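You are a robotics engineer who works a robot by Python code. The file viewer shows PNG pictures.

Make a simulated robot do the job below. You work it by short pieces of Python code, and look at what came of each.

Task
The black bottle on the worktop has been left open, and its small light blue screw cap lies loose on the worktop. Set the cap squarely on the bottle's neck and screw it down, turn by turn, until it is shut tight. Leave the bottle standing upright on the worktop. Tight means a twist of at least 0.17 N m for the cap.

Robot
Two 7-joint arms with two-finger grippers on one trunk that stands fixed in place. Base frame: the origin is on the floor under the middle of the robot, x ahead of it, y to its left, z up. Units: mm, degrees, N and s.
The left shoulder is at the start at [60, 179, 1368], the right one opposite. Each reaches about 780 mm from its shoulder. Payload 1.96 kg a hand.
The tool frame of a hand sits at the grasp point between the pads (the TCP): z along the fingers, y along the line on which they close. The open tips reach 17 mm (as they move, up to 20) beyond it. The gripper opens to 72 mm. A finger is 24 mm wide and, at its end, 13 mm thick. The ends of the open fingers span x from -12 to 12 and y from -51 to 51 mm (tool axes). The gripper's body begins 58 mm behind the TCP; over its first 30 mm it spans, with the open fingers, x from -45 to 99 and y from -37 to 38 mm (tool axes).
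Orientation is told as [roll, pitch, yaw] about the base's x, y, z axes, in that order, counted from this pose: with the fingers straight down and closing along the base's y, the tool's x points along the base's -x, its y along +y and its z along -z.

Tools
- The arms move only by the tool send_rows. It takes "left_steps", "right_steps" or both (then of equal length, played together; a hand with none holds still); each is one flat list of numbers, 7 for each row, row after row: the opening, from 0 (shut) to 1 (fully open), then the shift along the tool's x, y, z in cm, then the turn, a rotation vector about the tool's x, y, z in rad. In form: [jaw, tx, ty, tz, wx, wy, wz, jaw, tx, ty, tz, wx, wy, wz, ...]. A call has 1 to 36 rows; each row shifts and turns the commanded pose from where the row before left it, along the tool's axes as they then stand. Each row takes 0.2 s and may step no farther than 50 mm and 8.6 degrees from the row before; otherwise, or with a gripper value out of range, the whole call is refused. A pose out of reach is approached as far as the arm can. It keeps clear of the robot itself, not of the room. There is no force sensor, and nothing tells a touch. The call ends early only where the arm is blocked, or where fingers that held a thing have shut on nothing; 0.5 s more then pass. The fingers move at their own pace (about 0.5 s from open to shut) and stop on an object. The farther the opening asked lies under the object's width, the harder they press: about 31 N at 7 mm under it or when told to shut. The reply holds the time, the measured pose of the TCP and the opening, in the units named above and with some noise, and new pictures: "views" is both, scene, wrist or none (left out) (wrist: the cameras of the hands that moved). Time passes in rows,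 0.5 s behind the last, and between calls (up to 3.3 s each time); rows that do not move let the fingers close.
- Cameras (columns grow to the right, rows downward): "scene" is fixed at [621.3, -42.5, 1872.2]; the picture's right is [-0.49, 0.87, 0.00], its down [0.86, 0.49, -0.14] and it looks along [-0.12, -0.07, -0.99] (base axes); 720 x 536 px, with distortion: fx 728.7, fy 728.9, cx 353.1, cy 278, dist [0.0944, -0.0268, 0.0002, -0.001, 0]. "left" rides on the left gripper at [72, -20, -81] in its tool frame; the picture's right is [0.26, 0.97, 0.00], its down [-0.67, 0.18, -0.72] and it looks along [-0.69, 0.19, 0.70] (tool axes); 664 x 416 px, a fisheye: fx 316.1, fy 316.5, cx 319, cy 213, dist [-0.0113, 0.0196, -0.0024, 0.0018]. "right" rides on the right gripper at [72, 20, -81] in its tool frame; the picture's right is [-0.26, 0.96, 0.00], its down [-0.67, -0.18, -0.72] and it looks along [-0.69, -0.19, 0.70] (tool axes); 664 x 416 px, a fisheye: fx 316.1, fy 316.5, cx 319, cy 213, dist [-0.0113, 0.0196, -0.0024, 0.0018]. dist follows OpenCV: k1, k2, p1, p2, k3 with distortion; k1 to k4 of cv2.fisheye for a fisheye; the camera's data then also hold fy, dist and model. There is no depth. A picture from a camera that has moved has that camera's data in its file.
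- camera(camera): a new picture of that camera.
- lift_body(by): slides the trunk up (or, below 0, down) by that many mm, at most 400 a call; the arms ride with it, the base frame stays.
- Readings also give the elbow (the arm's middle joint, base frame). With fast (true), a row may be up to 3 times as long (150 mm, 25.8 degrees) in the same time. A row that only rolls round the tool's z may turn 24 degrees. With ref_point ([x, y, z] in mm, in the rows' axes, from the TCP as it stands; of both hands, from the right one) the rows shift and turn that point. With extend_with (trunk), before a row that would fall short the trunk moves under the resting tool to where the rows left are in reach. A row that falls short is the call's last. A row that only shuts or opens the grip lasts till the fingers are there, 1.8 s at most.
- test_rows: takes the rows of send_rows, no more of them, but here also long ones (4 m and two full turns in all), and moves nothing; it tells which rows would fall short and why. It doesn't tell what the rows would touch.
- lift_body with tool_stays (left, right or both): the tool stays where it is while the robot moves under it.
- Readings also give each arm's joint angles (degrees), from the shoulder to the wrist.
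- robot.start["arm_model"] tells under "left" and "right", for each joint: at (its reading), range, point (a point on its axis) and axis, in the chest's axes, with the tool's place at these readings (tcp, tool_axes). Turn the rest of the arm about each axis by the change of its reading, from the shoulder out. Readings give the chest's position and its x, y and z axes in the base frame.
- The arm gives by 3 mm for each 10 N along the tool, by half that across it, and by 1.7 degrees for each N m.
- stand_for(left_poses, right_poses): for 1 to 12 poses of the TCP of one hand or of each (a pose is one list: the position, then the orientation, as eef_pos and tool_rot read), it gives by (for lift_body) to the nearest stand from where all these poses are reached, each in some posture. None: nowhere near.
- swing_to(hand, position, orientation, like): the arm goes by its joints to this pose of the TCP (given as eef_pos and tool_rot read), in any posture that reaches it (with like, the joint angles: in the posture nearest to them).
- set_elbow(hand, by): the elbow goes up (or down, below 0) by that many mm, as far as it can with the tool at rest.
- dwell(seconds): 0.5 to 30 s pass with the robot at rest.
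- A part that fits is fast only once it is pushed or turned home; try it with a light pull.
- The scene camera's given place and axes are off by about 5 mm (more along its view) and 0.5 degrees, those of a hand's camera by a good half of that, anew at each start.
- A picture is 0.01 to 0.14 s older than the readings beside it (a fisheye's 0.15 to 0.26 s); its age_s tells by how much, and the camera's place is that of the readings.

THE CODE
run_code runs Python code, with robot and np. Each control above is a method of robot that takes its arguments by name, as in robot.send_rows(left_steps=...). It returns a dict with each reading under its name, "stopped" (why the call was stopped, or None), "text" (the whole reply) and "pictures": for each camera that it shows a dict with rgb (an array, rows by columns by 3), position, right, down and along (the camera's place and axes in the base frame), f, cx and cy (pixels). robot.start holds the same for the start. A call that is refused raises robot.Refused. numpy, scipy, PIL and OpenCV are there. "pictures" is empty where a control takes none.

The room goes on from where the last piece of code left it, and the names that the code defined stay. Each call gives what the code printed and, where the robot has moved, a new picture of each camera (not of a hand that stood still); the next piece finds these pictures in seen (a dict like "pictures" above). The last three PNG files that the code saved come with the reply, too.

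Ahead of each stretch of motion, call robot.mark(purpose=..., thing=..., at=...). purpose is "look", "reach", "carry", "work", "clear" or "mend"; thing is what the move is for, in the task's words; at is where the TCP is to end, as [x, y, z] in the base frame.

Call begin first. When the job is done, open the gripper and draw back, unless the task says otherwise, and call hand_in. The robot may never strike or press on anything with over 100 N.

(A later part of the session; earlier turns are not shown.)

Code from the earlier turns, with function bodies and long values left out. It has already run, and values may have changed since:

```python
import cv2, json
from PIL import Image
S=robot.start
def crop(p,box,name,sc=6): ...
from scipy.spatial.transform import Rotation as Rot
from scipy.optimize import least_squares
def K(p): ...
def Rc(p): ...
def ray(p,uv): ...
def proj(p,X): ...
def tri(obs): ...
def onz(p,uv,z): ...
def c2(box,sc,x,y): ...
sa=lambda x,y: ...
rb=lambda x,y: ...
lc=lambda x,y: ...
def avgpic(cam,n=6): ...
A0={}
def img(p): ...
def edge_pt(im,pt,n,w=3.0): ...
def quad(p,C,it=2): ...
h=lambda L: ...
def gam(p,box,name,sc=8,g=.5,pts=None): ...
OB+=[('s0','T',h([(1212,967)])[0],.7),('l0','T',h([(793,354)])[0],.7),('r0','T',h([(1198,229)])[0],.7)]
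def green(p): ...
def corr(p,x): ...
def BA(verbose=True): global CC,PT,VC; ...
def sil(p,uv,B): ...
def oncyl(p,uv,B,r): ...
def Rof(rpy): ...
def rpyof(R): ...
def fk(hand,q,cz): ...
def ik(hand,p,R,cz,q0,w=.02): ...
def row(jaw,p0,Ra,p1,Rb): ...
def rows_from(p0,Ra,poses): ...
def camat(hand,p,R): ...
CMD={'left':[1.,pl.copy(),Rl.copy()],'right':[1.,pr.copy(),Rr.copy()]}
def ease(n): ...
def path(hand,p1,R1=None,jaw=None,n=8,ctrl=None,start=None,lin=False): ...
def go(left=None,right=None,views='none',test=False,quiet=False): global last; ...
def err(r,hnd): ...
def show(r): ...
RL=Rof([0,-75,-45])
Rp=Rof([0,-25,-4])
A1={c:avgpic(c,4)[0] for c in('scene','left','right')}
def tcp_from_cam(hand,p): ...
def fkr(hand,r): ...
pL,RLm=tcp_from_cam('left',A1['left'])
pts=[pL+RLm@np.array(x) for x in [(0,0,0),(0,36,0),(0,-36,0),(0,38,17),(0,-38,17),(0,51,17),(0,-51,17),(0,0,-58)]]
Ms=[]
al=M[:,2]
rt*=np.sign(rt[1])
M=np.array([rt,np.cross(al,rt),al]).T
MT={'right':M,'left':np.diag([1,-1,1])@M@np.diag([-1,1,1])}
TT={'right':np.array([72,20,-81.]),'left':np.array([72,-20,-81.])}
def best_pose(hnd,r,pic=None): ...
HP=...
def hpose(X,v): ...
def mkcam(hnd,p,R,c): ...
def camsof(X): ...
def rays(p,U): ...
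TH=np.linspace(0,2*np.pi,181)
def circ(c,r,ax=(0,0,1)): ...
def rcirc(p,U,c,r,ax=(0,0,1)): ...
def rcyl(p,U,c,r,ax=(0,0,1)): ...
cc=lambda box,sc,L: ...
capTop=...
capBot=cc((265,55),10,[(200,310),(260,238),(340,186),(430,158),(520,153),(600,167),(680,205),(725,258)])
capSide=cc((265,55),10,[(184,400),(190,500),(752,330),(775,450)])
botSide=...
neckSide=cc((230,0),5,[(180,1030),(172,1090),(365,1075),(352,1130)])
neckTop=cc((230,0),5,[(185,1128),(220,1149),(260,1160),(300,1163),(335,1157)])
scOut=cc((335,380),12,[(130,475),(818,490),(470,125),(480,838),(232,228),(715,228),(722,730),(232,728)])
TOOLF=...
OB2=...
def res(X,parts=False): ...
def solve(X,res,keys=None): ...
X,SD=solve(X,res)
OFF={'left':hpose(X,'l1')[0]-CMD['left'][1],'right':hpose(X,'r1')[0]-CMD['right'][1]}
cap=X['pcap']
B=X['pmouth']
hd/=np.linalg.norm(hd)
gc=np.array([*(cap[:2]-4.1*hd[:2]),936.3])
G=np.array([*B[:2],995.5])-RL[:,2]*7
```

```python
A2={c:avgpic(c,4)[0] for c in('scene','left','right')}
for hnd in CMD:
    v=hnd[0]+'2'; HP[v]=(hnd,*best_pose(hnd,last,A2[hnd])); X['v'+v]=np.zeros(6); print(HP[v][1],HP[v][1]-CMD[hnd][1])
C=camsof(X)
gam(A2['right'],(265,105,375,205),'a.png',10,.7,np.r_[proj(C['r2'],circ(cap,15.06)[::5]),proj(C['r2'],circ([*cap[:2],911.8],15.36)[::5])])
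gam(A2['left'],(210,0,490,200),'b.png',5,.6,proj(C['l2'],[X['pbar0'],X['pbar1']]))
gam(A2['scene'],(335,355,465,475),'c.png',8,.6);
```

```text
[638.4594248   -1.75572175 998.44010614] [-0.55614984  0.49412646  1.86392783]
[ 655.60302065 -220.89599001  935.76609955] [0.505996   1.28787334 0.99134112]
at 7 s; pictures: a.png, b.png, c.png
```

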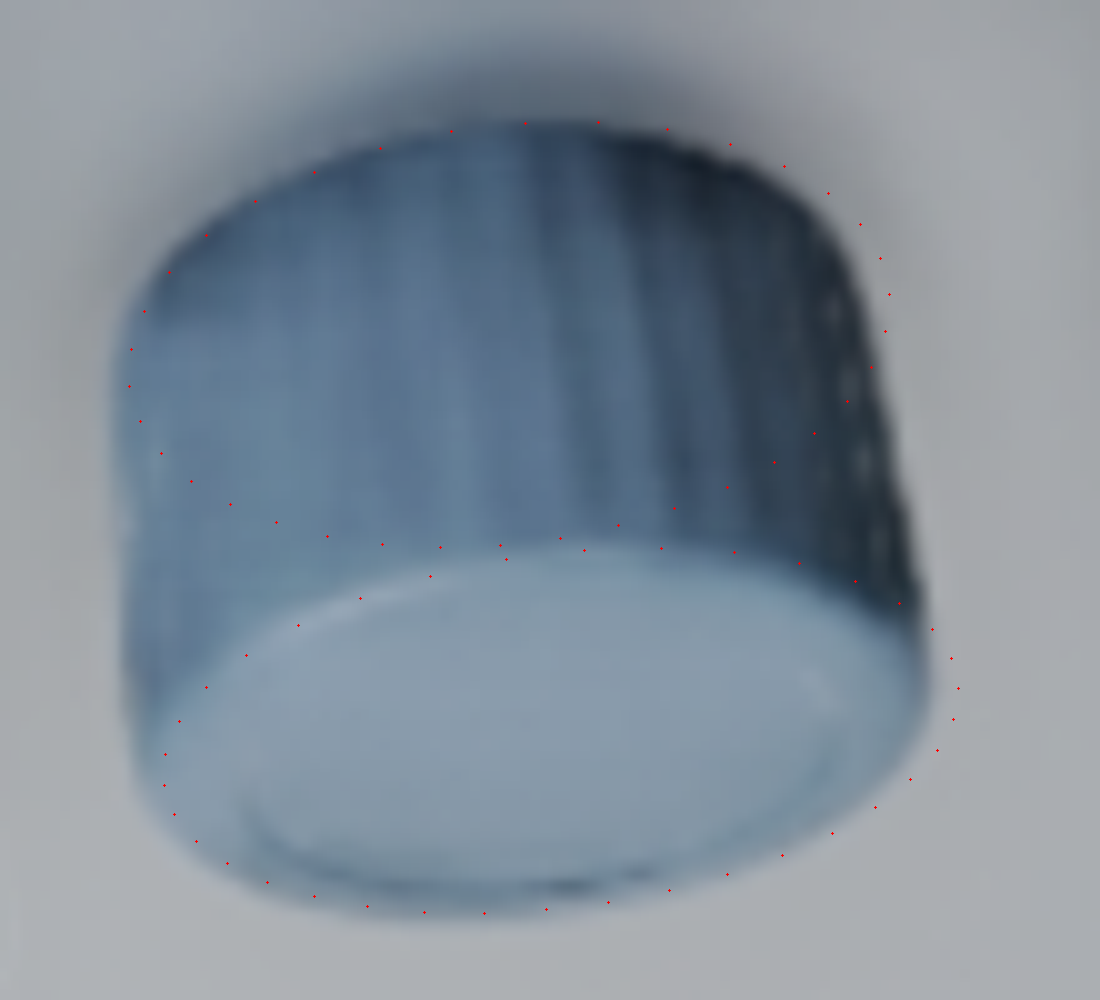

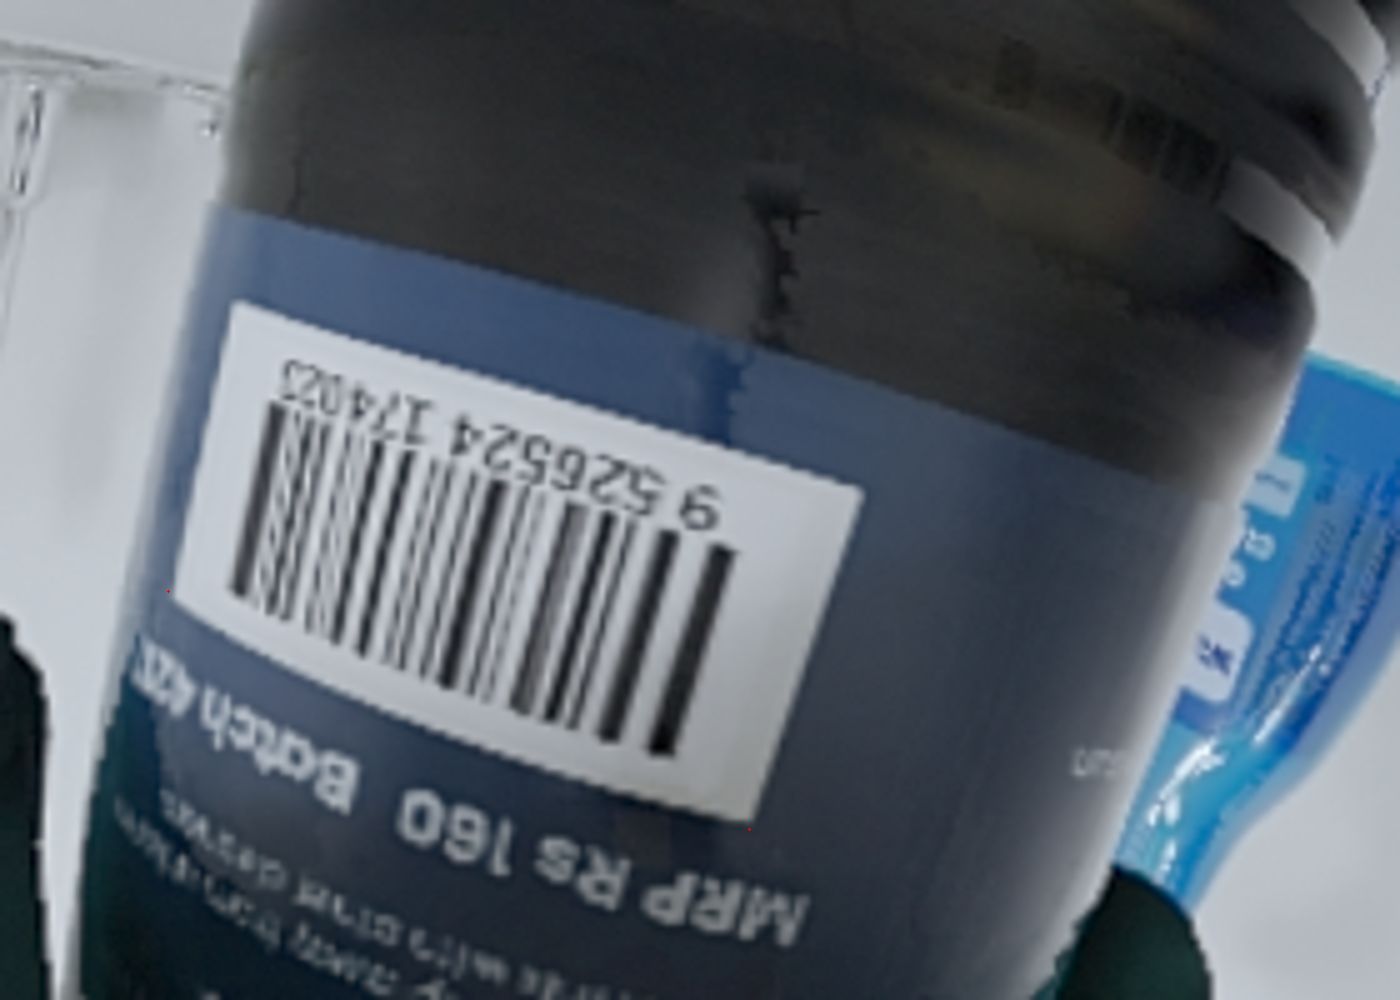

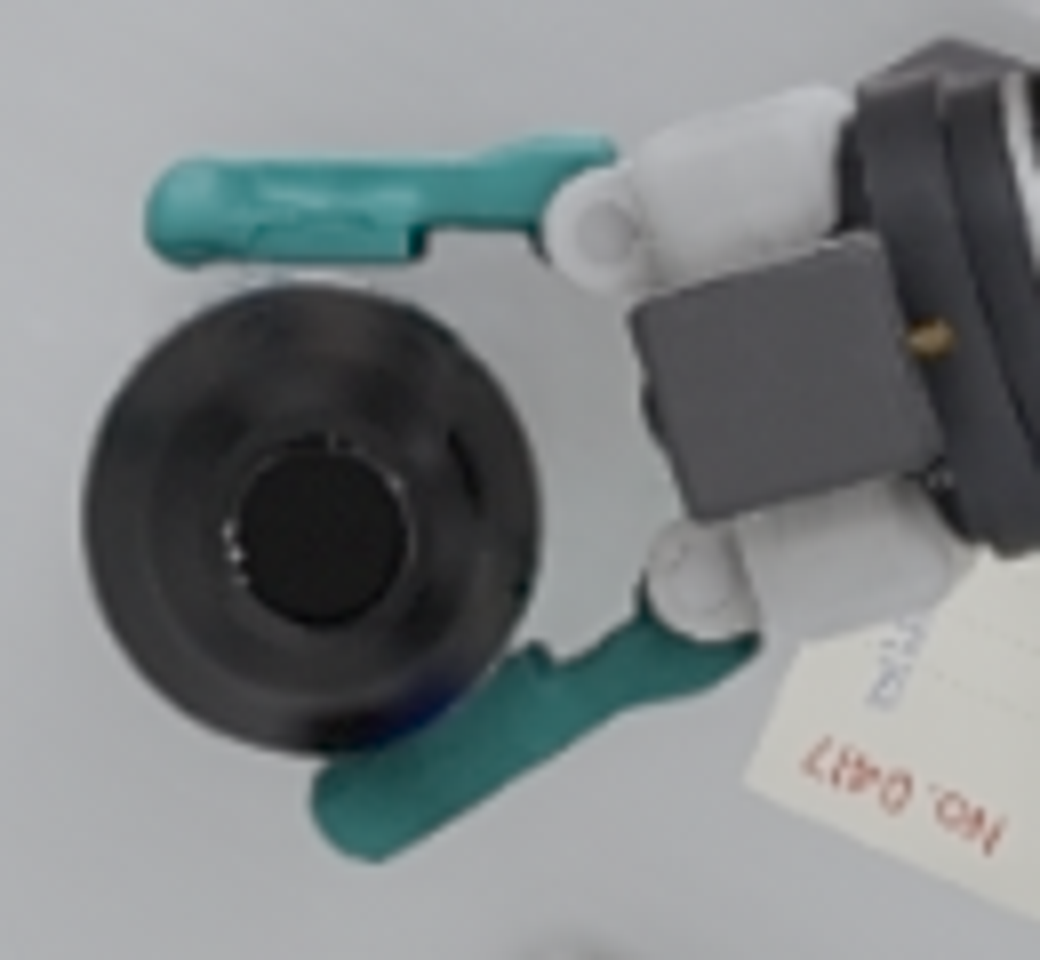

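```python
capTop2=cc((265,105),10,[(142,780),(175,700),(260,630),(380,575),(500,548),(620,541),(750,556),(860,600),(925,690),(880,785),(770,855),(630,903),(480,922),(330,912),(205,862)])
capBot2=cc((265,105),10,[(140,290),(210,228),(300,177),(400,143),(520,123),(620,130),(710,152),(790,192),(840,250)])
capSide2=cc((265,105),10,[(110,400),(115,500),(123,680),(875,350),(900,470),(922,590)])
botSide2=cc((210,0),5,[(192,260),(160,420),(125,580),(95,760),(1225,535),(1180,670),(1120,840)])
OB2+=[('l2','bar0',c2((210,0),5,171,595),.4),('l2','bar1',c2((210,0),5,753,824),.4)]
TOOLF+=[('s0','l2','hub',(-1,-1),c2((335,355),8,604,230),.4),('s0','l2','hub',(-1,1),c2((335,355),8,706,572),.4)]
def res2(X,parts=False):
    r=res(X,True); C=camsof(X); rc,rb_,rn,rs,zt=X['dims']; c=X['pcap']; m=X['pmouth']
    r['capTop2']=rcirc(C['r2'],capTop2,c,rc-.3)/.7; r['capBot2']=rcirc(C['r2'],capBot2,[*c[:2],zt],rc)/.7; r['capSide2']=rcyl(C['r2'],capSide2,c,rc)/.7
    r['bot2']=rcyl(C['l2'],botSide2,[*m[:2],965],rb_)/1.2
    r['baron']=np.array([np.linalg.norm((X[k]-m)[:2])-rb_ for k in('pbar0','pbar1')])/.2
    return r if parts else np.concatenate(list(r.values()))
X,SD=solve(X,res2)
for k in X:
    if k[0]!='p' or k in('pcap','pmouth','pbar0','pbar1'): print(k,X[k].round(2),SD[k].round(2))
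print({k:float(np.sqrt((v**2).mean()).round(2)) for k,v in res2(X,True).items()})
p,R=hpose(X,'r2'); dcap=R.T@(X['pcap']-p); print('cap top in tool',dcap)
p,R=hpose(X,'l2'); db=R.T@(np.array([*X['pmouth'][:2],996])-p); print('bottle in tool',db)
dl=np.clip(db[1],-2,2); dr=np.clip(dcap[1],-2,2)
robot.mark(purpose='reach',thing='grip the screw cap and the black bottle',at=gc.round().tolist())
go(path('left',CMD['left'][1]+RL[:,1]*dl,jaw=.8,n=1)*5,path('right',CMD['right'][1]+Rp[:,1]*dr,jaw=.32,n=1)*5)
```

```text
cs [ 2.8  -2.98 -0.45  0.08 -0.22  0.57] [2.34 2.61 1.88 0.18 0.15 0.1 ]
cl [0.04 0.1  5.19 0.16 0.35 0.12] [0.18 0.63 0.83 0.1  0.1  0.07]
cr [ 0.46  1.48 -3.6  -0.03 -0.02 -0.04] [0.19 0.63 0.93 0.11 0.1  0.09]
hub [  8.51  24.96 -50.  ] [0.36 0.18 0.82]
dims [ 15.38  32.31  12.3   32.6  911.35] [0.14 0.16 0.2  0.18 1.  ]
vl0 [-0.3  -0.24  0.16 -0.01  0.01 -0.03] [0.6  0.57 0.57 0.07 0.07 0.07]
vr0 [ 0.23  0.16  0.33  0.01 -0.02 -0.  ] [0.57 0.54 0.57 0.06 0.07 0.07]
vl1 [-0.01 -0.04 -0.83 -0.04  0.06 -0.01] [0.42 0.42 0.48 0.07 0.07 0.07]
vr1 [ 0.14 -0.12  0.17 -0.    0.   -0.  ] [0.47 0.42 0.47 0.07 0.07 0.07]
pcap [ 659.12 -219.98  929.12] [0.86 0.49 0.91]
pmouth [ 643.15   -5.36 1089.45] [0.59 0.52 0.65]
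pbar0 [612.21 -14.61 975.1 ] [0.64 0.59 0.6 ]
pbar1 [620.84  18.04 975.02] [0.63 0.55 0.6 ]
vl2 [ 0.11 -0.37 -0.1   0.02 -0.01  0.03] [0.44 0.41 0.46 0.07 0.07 0.07]
vr2 [-0.09  0.66  0.01  0.01  0.03  0.  ] [0.47 0.43 0.47 0.07 0.07 0.07]
{'ptss0': 0.35, 'ptsl0': 0.57, 'ptsr0': 0.57, 'ptsl1': 0.25, 'ptsl2': 0.16, 'tool': 0.64, 'prior': 0.86, 'views': 0.43, 'paper': 0.03, 'capTop': 0.6, 'capBot': 0.61, 'capSide': 0.14, 'capS': 0.65, 'bot': 0.95, 'neck': 1.19, 'ntop': 0.75, 'sc': 0.69, 'rs': 0.02, 'capTop2': 0.84, 'capBot2': 0.56, 'capSide2': 0.21, 'bot2': 0.9, 'baron': 0.08}
cap top in tool [-0.45273738  0.46245311  7.54108247]
bottle in tool [0.82878485 0.94808846 5.9415594 ]
t 8.3 chest [4.0, -0.6, 1367.1]
left [640.3, -1.7, 998.4] [-0.5, -75.0, -44.5] gap 69.9 err [ 0.6 -0.1  1.8] [-0.09  0.09  0.02] [16.0, 105.2, 40.9, 52.9, -87.5, -33.9, 12.1]
right [655.9, -220.0, 936.7] [-0.2, -25.1, -3.5] gap 30.3 err [0.8 1.7 1.9] [-0.19 -0.09  0.42] [2.7, 97.5, -3.3, 36.0, 5.5, 21.3, -2.6]
at 8 s; pictures: scene, right
```

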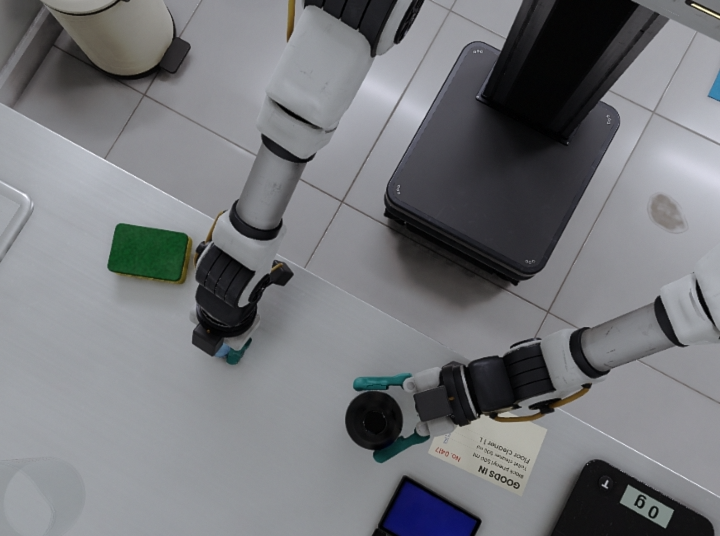

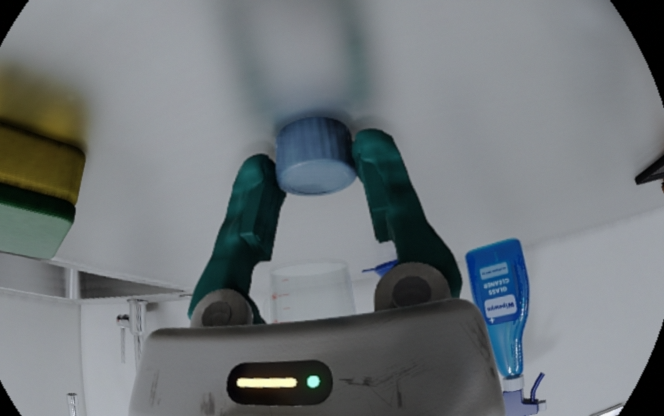

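```python
A3={c:avgpic(c,3)[0] for c in('scene','left','right')}; H3={hnd:best_pose(hnd,last,A3[hnd]) for hnd in CMD}; CMD3={k:list(v) for k,v in CMD.items()}
W=np.array([579,-68.]); dW=np.r_[W-X['pmouth'][:2],0]
p0=CMD['left'][1]
L=path('left',p0+dW+[0,0,-.3],n=11,ctrl=[p0+[0,0,22],p0+dW+[0,0,22]])
Rh=Rof([0,-25,72]); hd=Rh[:,2]*[1,1,0]; hd/=np.linalg.norm(hd)
OFF['right']=np.array([.4,2.0,1.4])
hov=np.array([*W,1142])-hd*50
q0=CMD['right'][1]
Rw=path('right',q0+[-2,0,14],n=2)
Rw+=path('right',hov-OFF['right'],Rh,n=14,ctrl=[q0+[-20,0,200]],start=Rw[-1])
go(L,Rw,test=True)
T=Rw+[(.3,[*W,1120],Rh),(.3,[*W,1100],Rh),(.3,[*W,1100],Rof([0,-25,35])),(.3,[*W,1100],Rof([0,-25,-5]))]+[(.3,[*W,1102],Rof([0,0,y])) for y in(10,90,172,60,-60,-150)]
t=robot.test_rows(right_steps=rows_from(q0,CMD['right'][2],T))['text']; print(t)
if 'every row' in t:
    robot.mark(purpose='carry',thing='screw cap to the neck of the black bottle, bottle brought within reach',at=hov.round().tolist())
    go(L,Rw)
```

```text
every row is in reach {'left_steps': (np.float64(1.61), np.float64(0.0)), 'right_steps': (np.float64(2.46), np.float64(7.2))}
every row is in reach
t 12.7 chest [3.6, -1.3, 1368.0]
left [574.7, -62.2, 998.7] [-0.5, -75.1, -44.5] gap 69.8 err [-0.8  2.   2.4] [-0.16  0.02  0.02] [20.3, 106.6, 48.0, 72.2, -66.5, -32.4, -21.4]
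right [561.9, -116.4, 1141.6] [0.2, -25.0, 72.4] gap 30.3 err [-1.2  1.2  1. ] [0.06 0.17 0.48] [27.9, 58.4, 38.1, 84.7, -11.5, 38.8, -70.6]
at 13 s; pictures: scene, right, left
```

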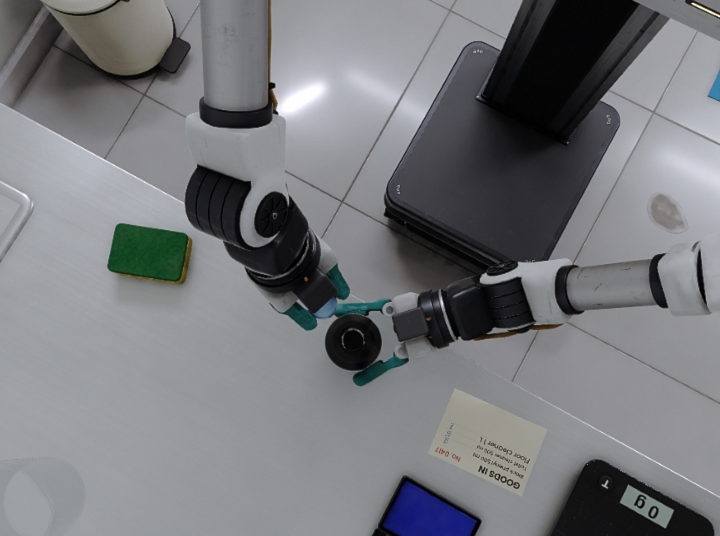

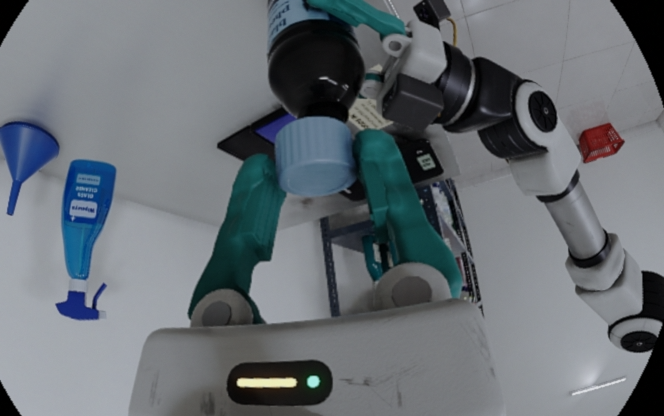

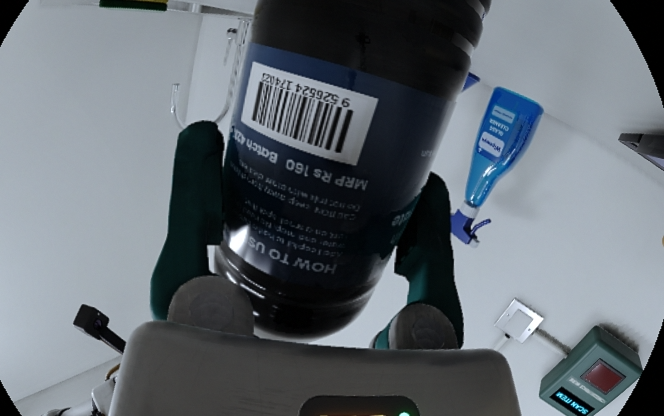

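```python
A4={c:avgpic(c,4)[0] for c in('scene','left','right')}
for hnd in CMD:
    v=hnd[0]+'4'; HP[v]=(hnd,*best_pose(hnd,last,A4[hnd])); X['v'+v]=np.zeros(6); print(HP[v][1],HP[v][1]-CMD[hnd][1],H3[hnd][0]-CMD3[hnd][1])
C=camsof(X)
def gray(p): return cv2.cvtColor((255*(img(p)/255)**.6).astype(np.uint8),cv2.COLOR_RGB2GRAY)
def track(a,b,pts,w=15):
    q,st,e=cv2.calcOpticalFlowPyrLK(gray(a),gray(b),np.float32(pts).reshape(-1,1,2),None,winSize=(w,w),maxLevel=3); return q.reshape(-1,2)
mask=np.zeros((416,664),np.uint8); mask[45:280,245:385]=1; mask[205:280,245:275]=0
lp=cv2.goodFeaturesToTrack(gray(A2['left']),80,.01,8,mask=mask).reshape(-1,2)
def oncyl2(p,uv,B,r):
    o,d=ray(p,uv); a=d[:2]@d[:2]; b=2*(o[:2]-B[:2])@d[:2]; c=(o[:2]-B[:2])@(o[:2]-B[:2])-r*r
    return o+d*(-b-np.sqrt(b*b-4*a*c))/2/a
B0=np.array([*X['pmouth'][:2],X['dims'][4]]); HB=X['pmouth'][2]-B0[2]
LP=np.array([oncyl2(C['l2'],u,B0,X['dims'][1]) for u in lp])-B0
def bottle(pic,cam,g):
    q=track(A2['left'],pic,lp,21)
    s=least_squares(lambda x:(proj(cam,Rot.from_rotvec(np.radians(x[3:])).apply(LP)+x[:3])-q).ravel(),np.r_[g,0,0,0],loss='cauchy',f_scale=.3)
    m=s.x[:3]+Rot.from_rotvec(np.radians(s.x[3:])).apply([0,0,HB])
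    print('bottle base',s.x[:3].round(1),'rot',s.x[3:].round(2),'mouth',m.round(1),'res',np.median(abs(s.fun)).round(2)); return s.x,m
bottle(A3['left'],mkcam('left',*H3['left'],X['cl']),B0)
bx,m4=bottle(A4['left'],C['l4'],B0+dW)
p,R=hpose(X,'r2'); capT=R.T@(X['pcap']-p); capT[1]=0; axT=R.T@[0,0,1.]; HC=X['pcap'][2]-X['dims'][4]
p,R=hpose(X,'r4'); ct=p+R@capT; ax=R@axT
gam(A4['right'],(255,50,385,205),'a.png',7,.55,np.r_[proj(C['r4'],circ(ct,15.08,ax)[::5]),proj(C['r4'],circ(ct-ax*HC,15.38,ax)[::5]),proj(C['r4'],circ(m4,12.3)[::5])])
gam(A4['scene'],(305,285,425,395),'b.png',9,.5,proj(C['s0'],circ(m4,12.3)[::10]));
```

```text
[574.54667541 -63.14355979 999.19748834] [-0.99269063  1.07856562  2.92131003] [0.41688773 0.32838024 2.44661777]
[ 561.66457255 -115.78648508 1141.39118674] [-1.48457774  1.76634073  0.79118674] [0.49200717 1.33826134 1.19315521]
bottle base [643.8  -5.  912.4] rot [-0.05  0.03 -0.2 ] mouth [ 643.9   -4.8 1090.5] res 0.03
bottle base [578.3 -66.9 912.6] rot [-0.09 -0.01 -0.1 ] mouth [ 578.3  -66.6 1090.7] res 0.04
at 13 s; pictures: a.png, b.png
```

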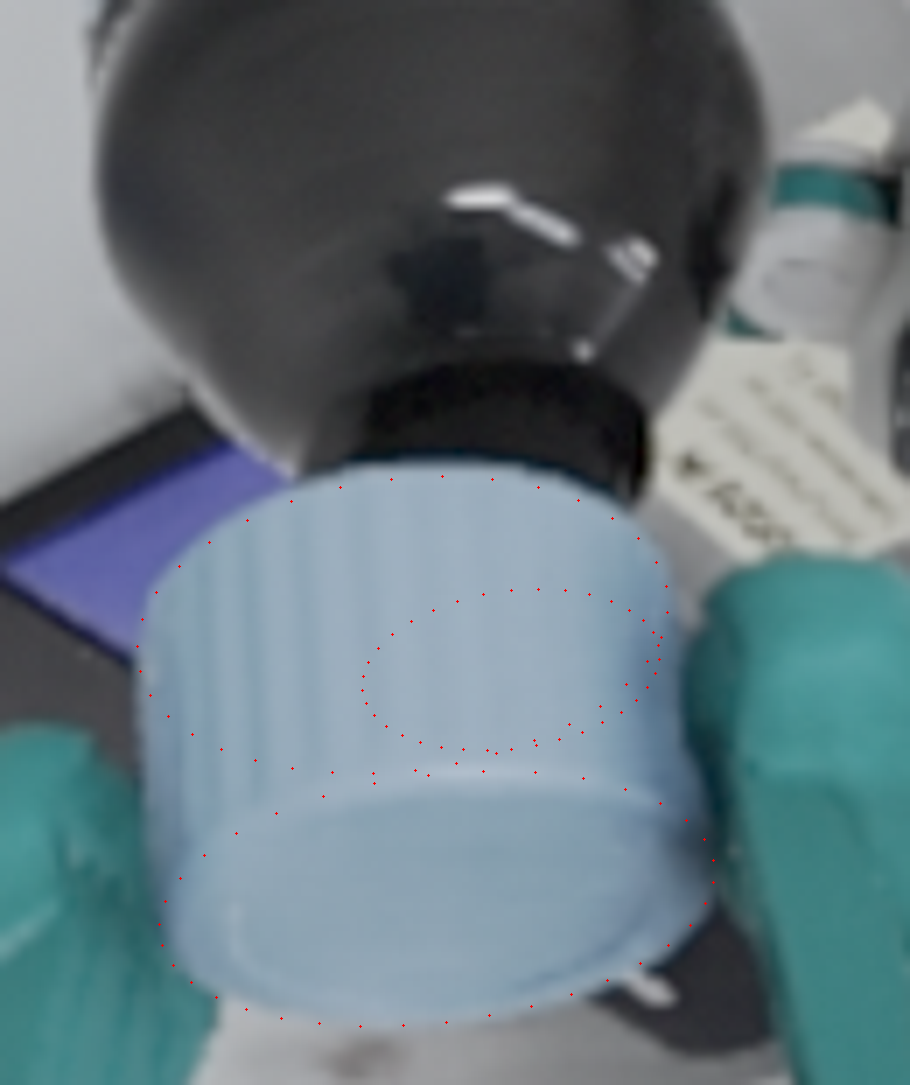

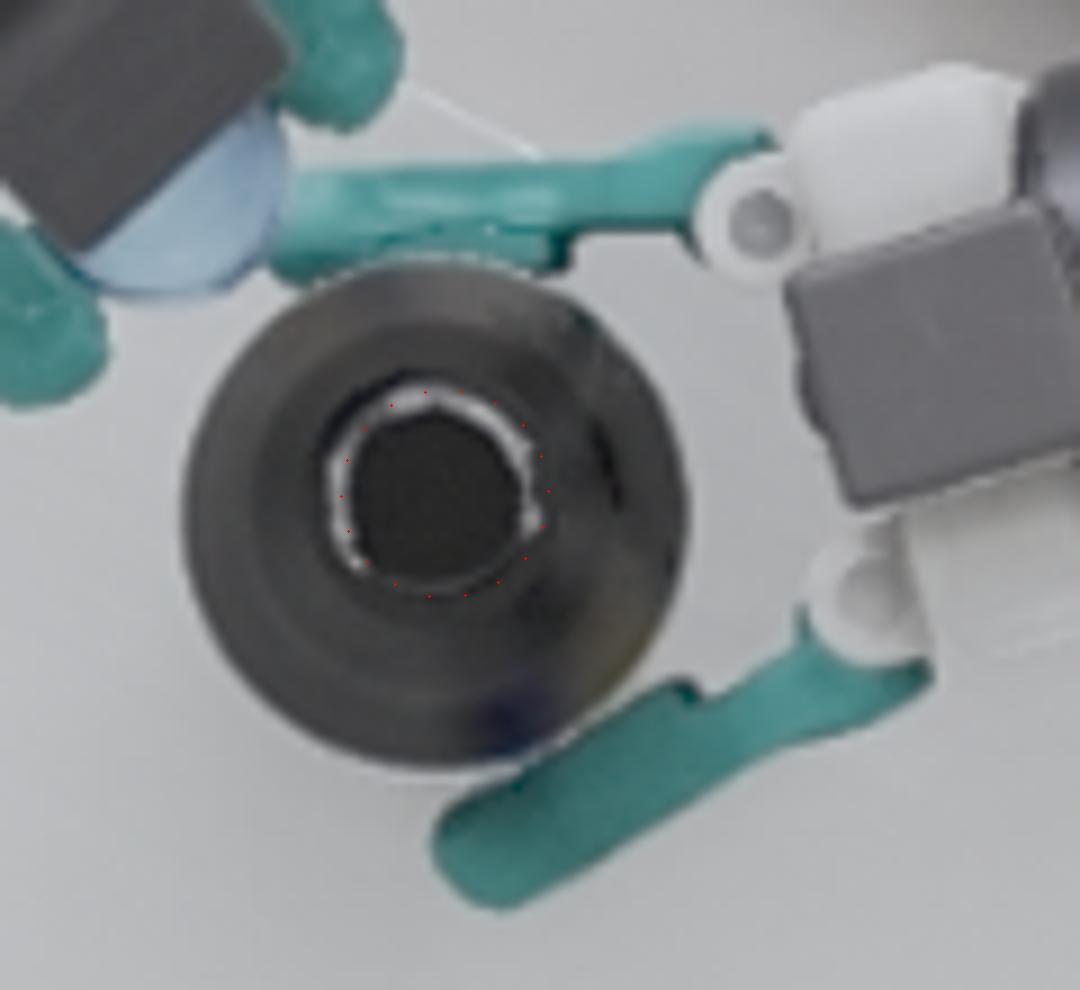

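```python
m4s=onz(C['s0'],c2((305,285),9,435,494),1089.6); print('mouth scene',m4s, 'body',onz(C['s0'],c2((305,285),9,435,515),1030))
def ref(pic,U,cen,w=2.5):
    out=[]
    for u in U:
        n=np.array(u)-cen; n/=np.linalg.norm(n); out.append(edge_pt(img(pic),u,n,w)[0])
    return np.array(out)
b=(255,50)
cB=ref(A4['right'],cc(b,7,[(160,580),(210,533),(270,498),(340,472),(410,460),(480,460),(550,474),(610,503),(655,545)]),np.array(c2(b,7,405,700)))
cT=ref(A4['right'],cc(b,7,[(180,965),(230,1002),(300,1021),(380,1027),(460,1020),(540,1002),(620,972),(690,920)]),np.array(c2(b,7,430,820)))
cT2=cc(b,7,[(260,825),(350,790),(450,775),(560,777),(640,797)])
cS=ref(A4['right'],cc(b,7,[(137,700),(143,780),(152,870),(680,610),(708,820)]),np.array(c2(b,7,420,750)))
def capfit(x,free):
    a=Rot.from_rotvec(np.radians([x[3],x[4],0])).apply(ax); c=x[:3]
    return np.r_[rcirc(C['r4'],cB,c-a*x[5],15.38,a)/.5,rcirc(C['r4'],cT,c,15.08,a)/.5,rcirc(C['r4'],cT2,c,15.08,a)/1.,rcyl(C['r4'],cS,c,15.38,a)/.6,x[3]/free,x[4]/free,(x[5]-18)/.7]
for free in (.1,5):
    s=least_squares(capfit,np.r_[ct,0,0,18],args=(free,),loss='soft_l1'); print(free,s.x.round(2),np.sqrt(np.diag(np.linalg.inv(s.jac.T@s.jac))).round(2),s.cost, R.T@(s.x[:3]-p))
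print('pred',ct,ax,capT)
U=cc((305,285),9,[(283,135),(289,180),(275,235),(240,278),(180,301),(120,296)])
s2=least_squares(lambda x:rcirc(C['s0'],U,[*x,ct[2]-18],15.38),ct[:2]); print('cap bottom from the scene',s2.x,s2.fun.round(2))
a=gam(A2['right'],(265,105,375,205),None,5,.7);b_=gam(A3['right'],(265,105,375,205),None,5,.7);c_=gam(A4['right'],(265,105,375,205),None,5,.7)
Image.fromarray(np.hstack([a,b_,c_])).save('a.png')
pL,RLm=hpose(X,'l4')
gam(A4['right'],(255,0,445,135),'b.png',6,.6,np.r_[proj(C['r4'],[pL+RLm@(X['hub']*[-1,-1,1]),pL+RLm@(X['hub']*[-1,1,1])]),proj(C['r4'],circ([*m4s[:2],1033],32.5)[::5]),proj(C['r4'],circ([*m4s[:2],1070],15.3)[::5])]);
```

```text
mouth scene [ 578.8683554   -67.62896763 1089.6       ] body [ 578.28626492  -68.32502113 1030.        ]
0.1 [ 5.6245e+02 -1.1257e+02  1.1351e+03  1.0000e-02  0.0000e+00  1.8660e+01] [0.39 0.66 0.37 0.1  0.1  0.3 ] 13.117698442691182 [-0.33712745  0.21543211  7.10093102]
5 [ 5.6258e+02 -1.1247e+02  1.1350e+03  3.9000e-01  3.1000e-01  1.8690e+01] [0.45 0.72 0.41 0.61 0.79 0.31] 12.918241794051982 [-0.41828281  0.11437813  7.24813356]
pred [ 562.73903471 -112.35906235 1134.74504497] [-2.71355574e-03 -5.37616553e-04  9.99996174e-01] [-0.45273738  0.          7.54108247]
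cap bottom from the scene [ 563.01151977 -112.87933776] [-0.25 -0.11  0.13  0.29 -0.08 -0.28]
at 13 s; pictures: a.png, b.png
```

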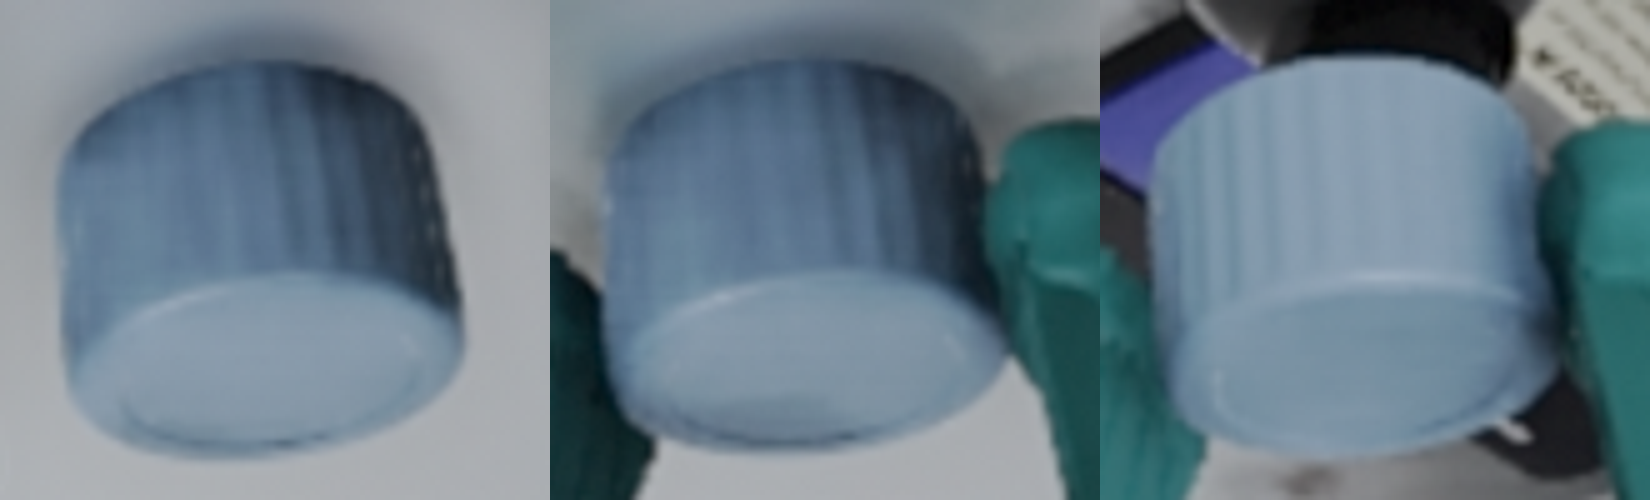

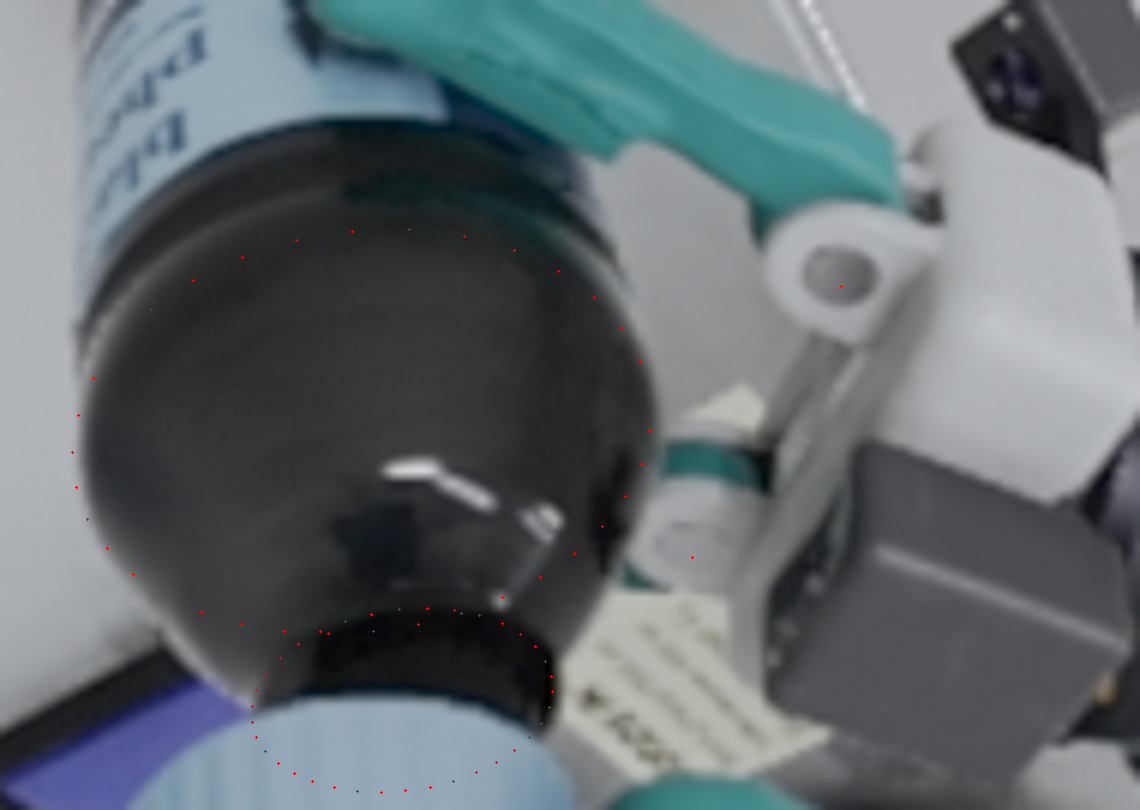

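```python
capT=np.array([-.4,.15,7.25]); HC=18.5
q0=CMD['right'][1]; d=np.array([15.6,45.2,-21.5])
robot.mark(purpose='carry',thing='screw cap onto the neck of the black bottle',at=(q0+d+[0,0,-14]).round().tolist())
go(right=path('right',q0+d,n=5,ctrl=[q0+d*[.95,.95,.15]]))
A5={c:avgpic(c,4)[0] for c in('scene','right')}
HP['r5']=('right',*best_pose('right',last,A5['right'])); X['vr5']=np.zeros(6); C=camsof(X)
p,R=hpose(X,'r5'); ct=p+R@capT; ax=R@axT; print(p-CMD['right'][1],ct,ax)
gam(A5['right'],(255,35,385,205),'a.png',7,.5,np.r_[proj(C['r5'],circ(ct-ax*HC,15.38,ax)[::5]),proj(C['r5'],circ([*ct[:2],1089.8],12.3)[::5]),proj(C['r5'],circ([*ct[:2],1071],15.3)[::5])])
gam(A5['scene'],(305,285,425,395),'b.png',9,.5,proj(C['s0'],circ(m4s+[0,0,5],15.38)[::10]));
```

```text
t 14.0 chest [3.7, -1.2, 1368.0]
left [574.6, -62.0, 998.7] [-0.5, -75.0, -44.5] gap 69.8 err [-0.9  2.2  2.4] [-0.09  0.09  0.02] [20.3, 106.6, 48.0, 72.3, -66.5, -32.4, -21.5]
right [577.6, -71.1, 1120.5] [0.1, -25.0, 72.4] gap 30.3 err [-1.1  1.3  1.4] [0.03 0.09 0.44] [19.7, 63.3, 36.0, 78.3, -12.4, 37.4, -66.4]
[-2.18619952  2.03333559  0.69413058] [ 577.45148344  -67.00813499 1113.3917532 ] [-4.02925947e-03 -7.24201678e-04  9.99991620e-01]
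at 14 s; pictures: scene, right, a.png, b.png
```

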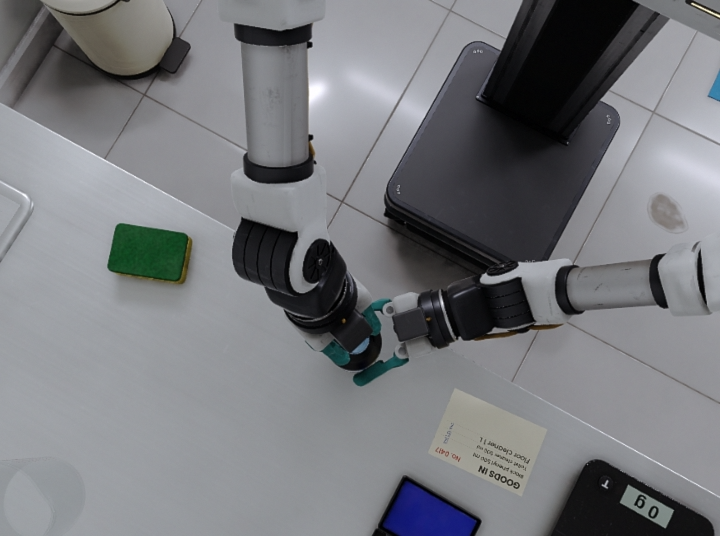

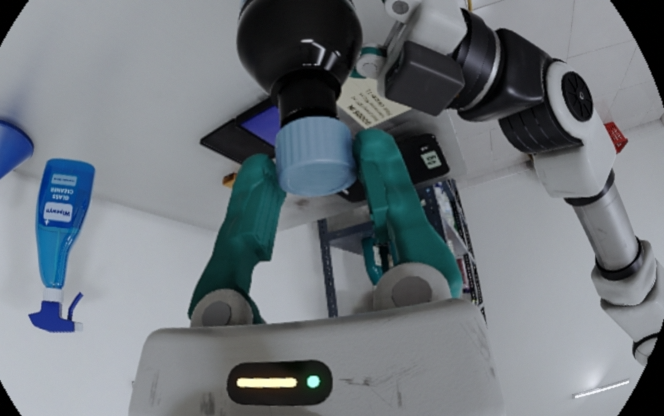

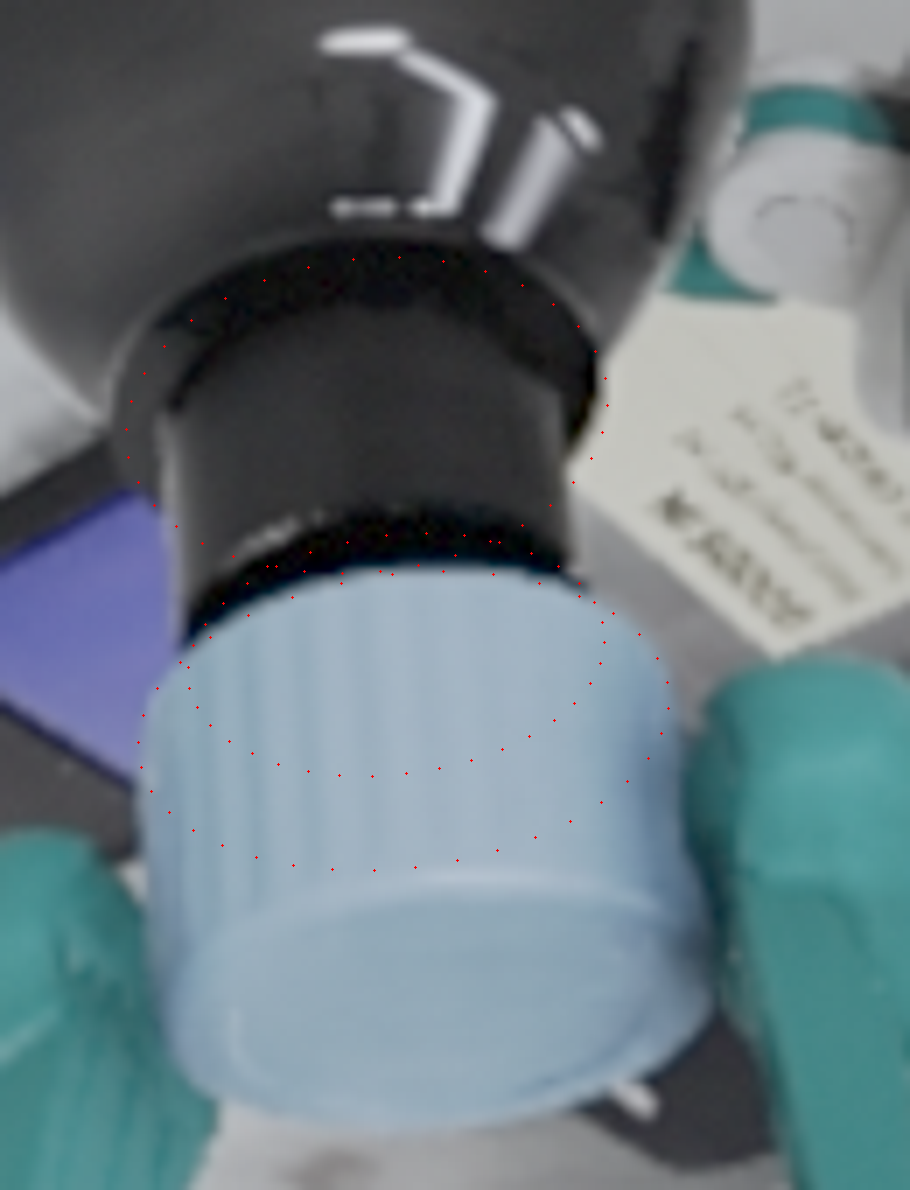

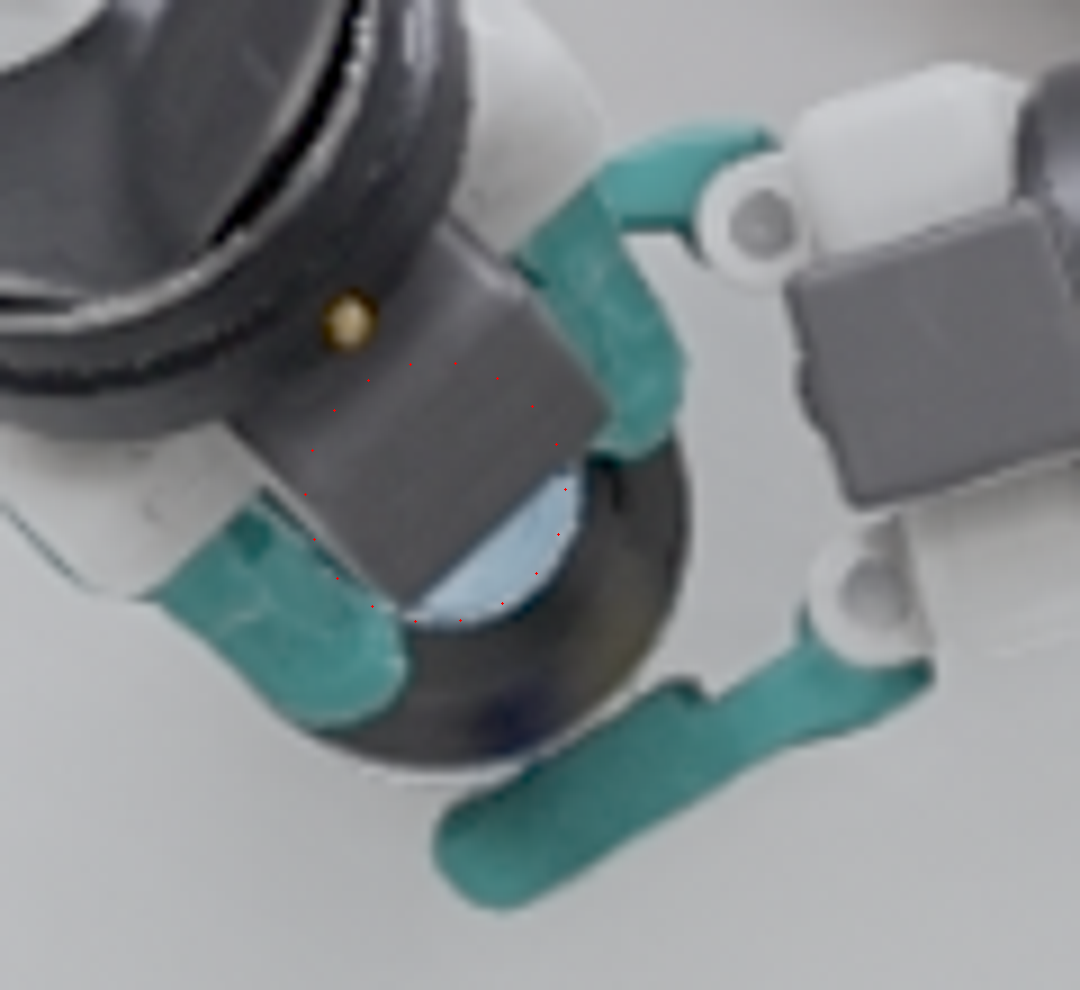

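```python
U=ref(A5['scene'],cc((305,285),9,[(583,490),(578,525),(560,565),(532,598),(500,617),(465,626),(430,626)]),np.array(c2((305,285),9,445,495)),2)
s2=least_squares(lambda x:rcirc(C['s0'],U,[*x,1095],15.38),ct[:2]); print('cap from the scene',s2.x,s2.fun.round(2),'needed',m4s[:2]-s2.x)
cen=np.array(c2((305,285),9,435,515)); U=ref(A4['scene'],[cen+28.3*np.array([np.cos(a),np.sin(a)]) for a in np.arange(0,6.28,.2)],cen,2)
s3=least_squares(lambda x:rcirc(C['s0'],U,[*x[:2],1030],x[2]),[578,-68,32.5],loss='soft_l1',f_scale=.2); print('body',s3.x)
b=(255,35)
nS=cc(b,7,[(160,440),(167,520),(176,580),(183,635),(566,440),(571,510),(575,560)])
nT=cc(b,7,[(192,608),(240,562),(300,531),(370,511),(440,507),(500,518),(555,545)])
col=cc(b,7,[(113,400),(140,340),(200,285),(280,248),(370,234),(460,243),(540,280),(590,340),(600,390)])
def nf(x):
    return np.r_[rcyl(C['r5'],nS,[*x[:2],1080],x[3])/.5,rcirc(C['r5'],nT,x[:3],x[3]-.2)/.7,rcirc(C['r5'],col,[*x[:2],x[4]],x[5])/.7,(x[2]-1089.6)/.7,(x[3]-12.3)/.2]
s=least_squares(nf,[*ct[:2],1089.6,12.3,1071,15.3]); print(s.x.round(2),'needed',s.x[:2]-ct[:2])
```

```text
cap from the scene [578.14297907 -66.21564748] [-0.1   0.24 -0.03 -0.15  0.02 -0.03  0.09] needed [ 0.72537633 -1.41332015]
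body [578.14183568 -68.50219316  32.52133097]
[ 576.92  -68.98 1089.24   12.1  1071.01   15.29] needed [-0.5348732  -1.97618788]
at 14 s; pictures: none, as the robot has not moved
```

```python
q5=CMD['right'][1].copy(); ct5=ct.copy(); d=np.array([-.1,-1.7,-17.4])
Rw=path('right',q5+[-.1,-1.7,-2],n=1); Rw+=path('right',q5+d,n=5,start=Rw[-1])
go(right=Rw)
A6={c:avgpic(c,3)[0] for c in('scene','right','left')}
# features on the left hand and the worktop, to follow the right camera's true travel
p,R=hpose(X,'r5'); cam6=mkcam('right',p+d,R,X['cr']); NK=s.x.copy()
a=gam(A6['right'],(255,35,385,205),None,6,.5,np.r_[proj(cam6,circ(ct+d-ax*HC,15.38,ax)[::5]),proj(cam6,circ([*NK[:2],NK[4]],NK[5])[::5])])
b_=gam(A5['right'],(255,35,385,205),None,6,.5,np.r_[proj(C['r5'],circ(ct-ax*HC,15.38,ax)[::5]),proj(C['r5'],circ([*NK[:2],NK[4]],NK[5])[::5])])
Image.fromarray(np.hstack([b_,a])).save('a.png')
bottle(A6['left'],C['l4'],B0+dW);
```

```text
t 15.5 chest [3.7, -1.1, 1368.0]
left [574.6, -62.0, 998.7] [-0.5, -75.0, -44.5] gap 69.8 err [-0.9  2.2  2.4] [-0.09  0.09  0.02] [20.3, 106.6, 48.0, 72.3, -66.4, -32.4, -21.5]
right [576.9, -72.0, 1103.4] [0.2, -25.0, 72.4] gap 30.3 err [-1.7  2.1  1.7] [0.06 0.17 0.48] [19.4, 65.6, 35.4, 77.1, -12.8, 36.4, -67.2]
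bottle base [578.3 -66.9 912.6] rot [-0.11 -0.03 -0.09] mouth [ 578.3  -66.6 1090.7] res 0.04
at 15 s; pictures: scene, right, a.png
```

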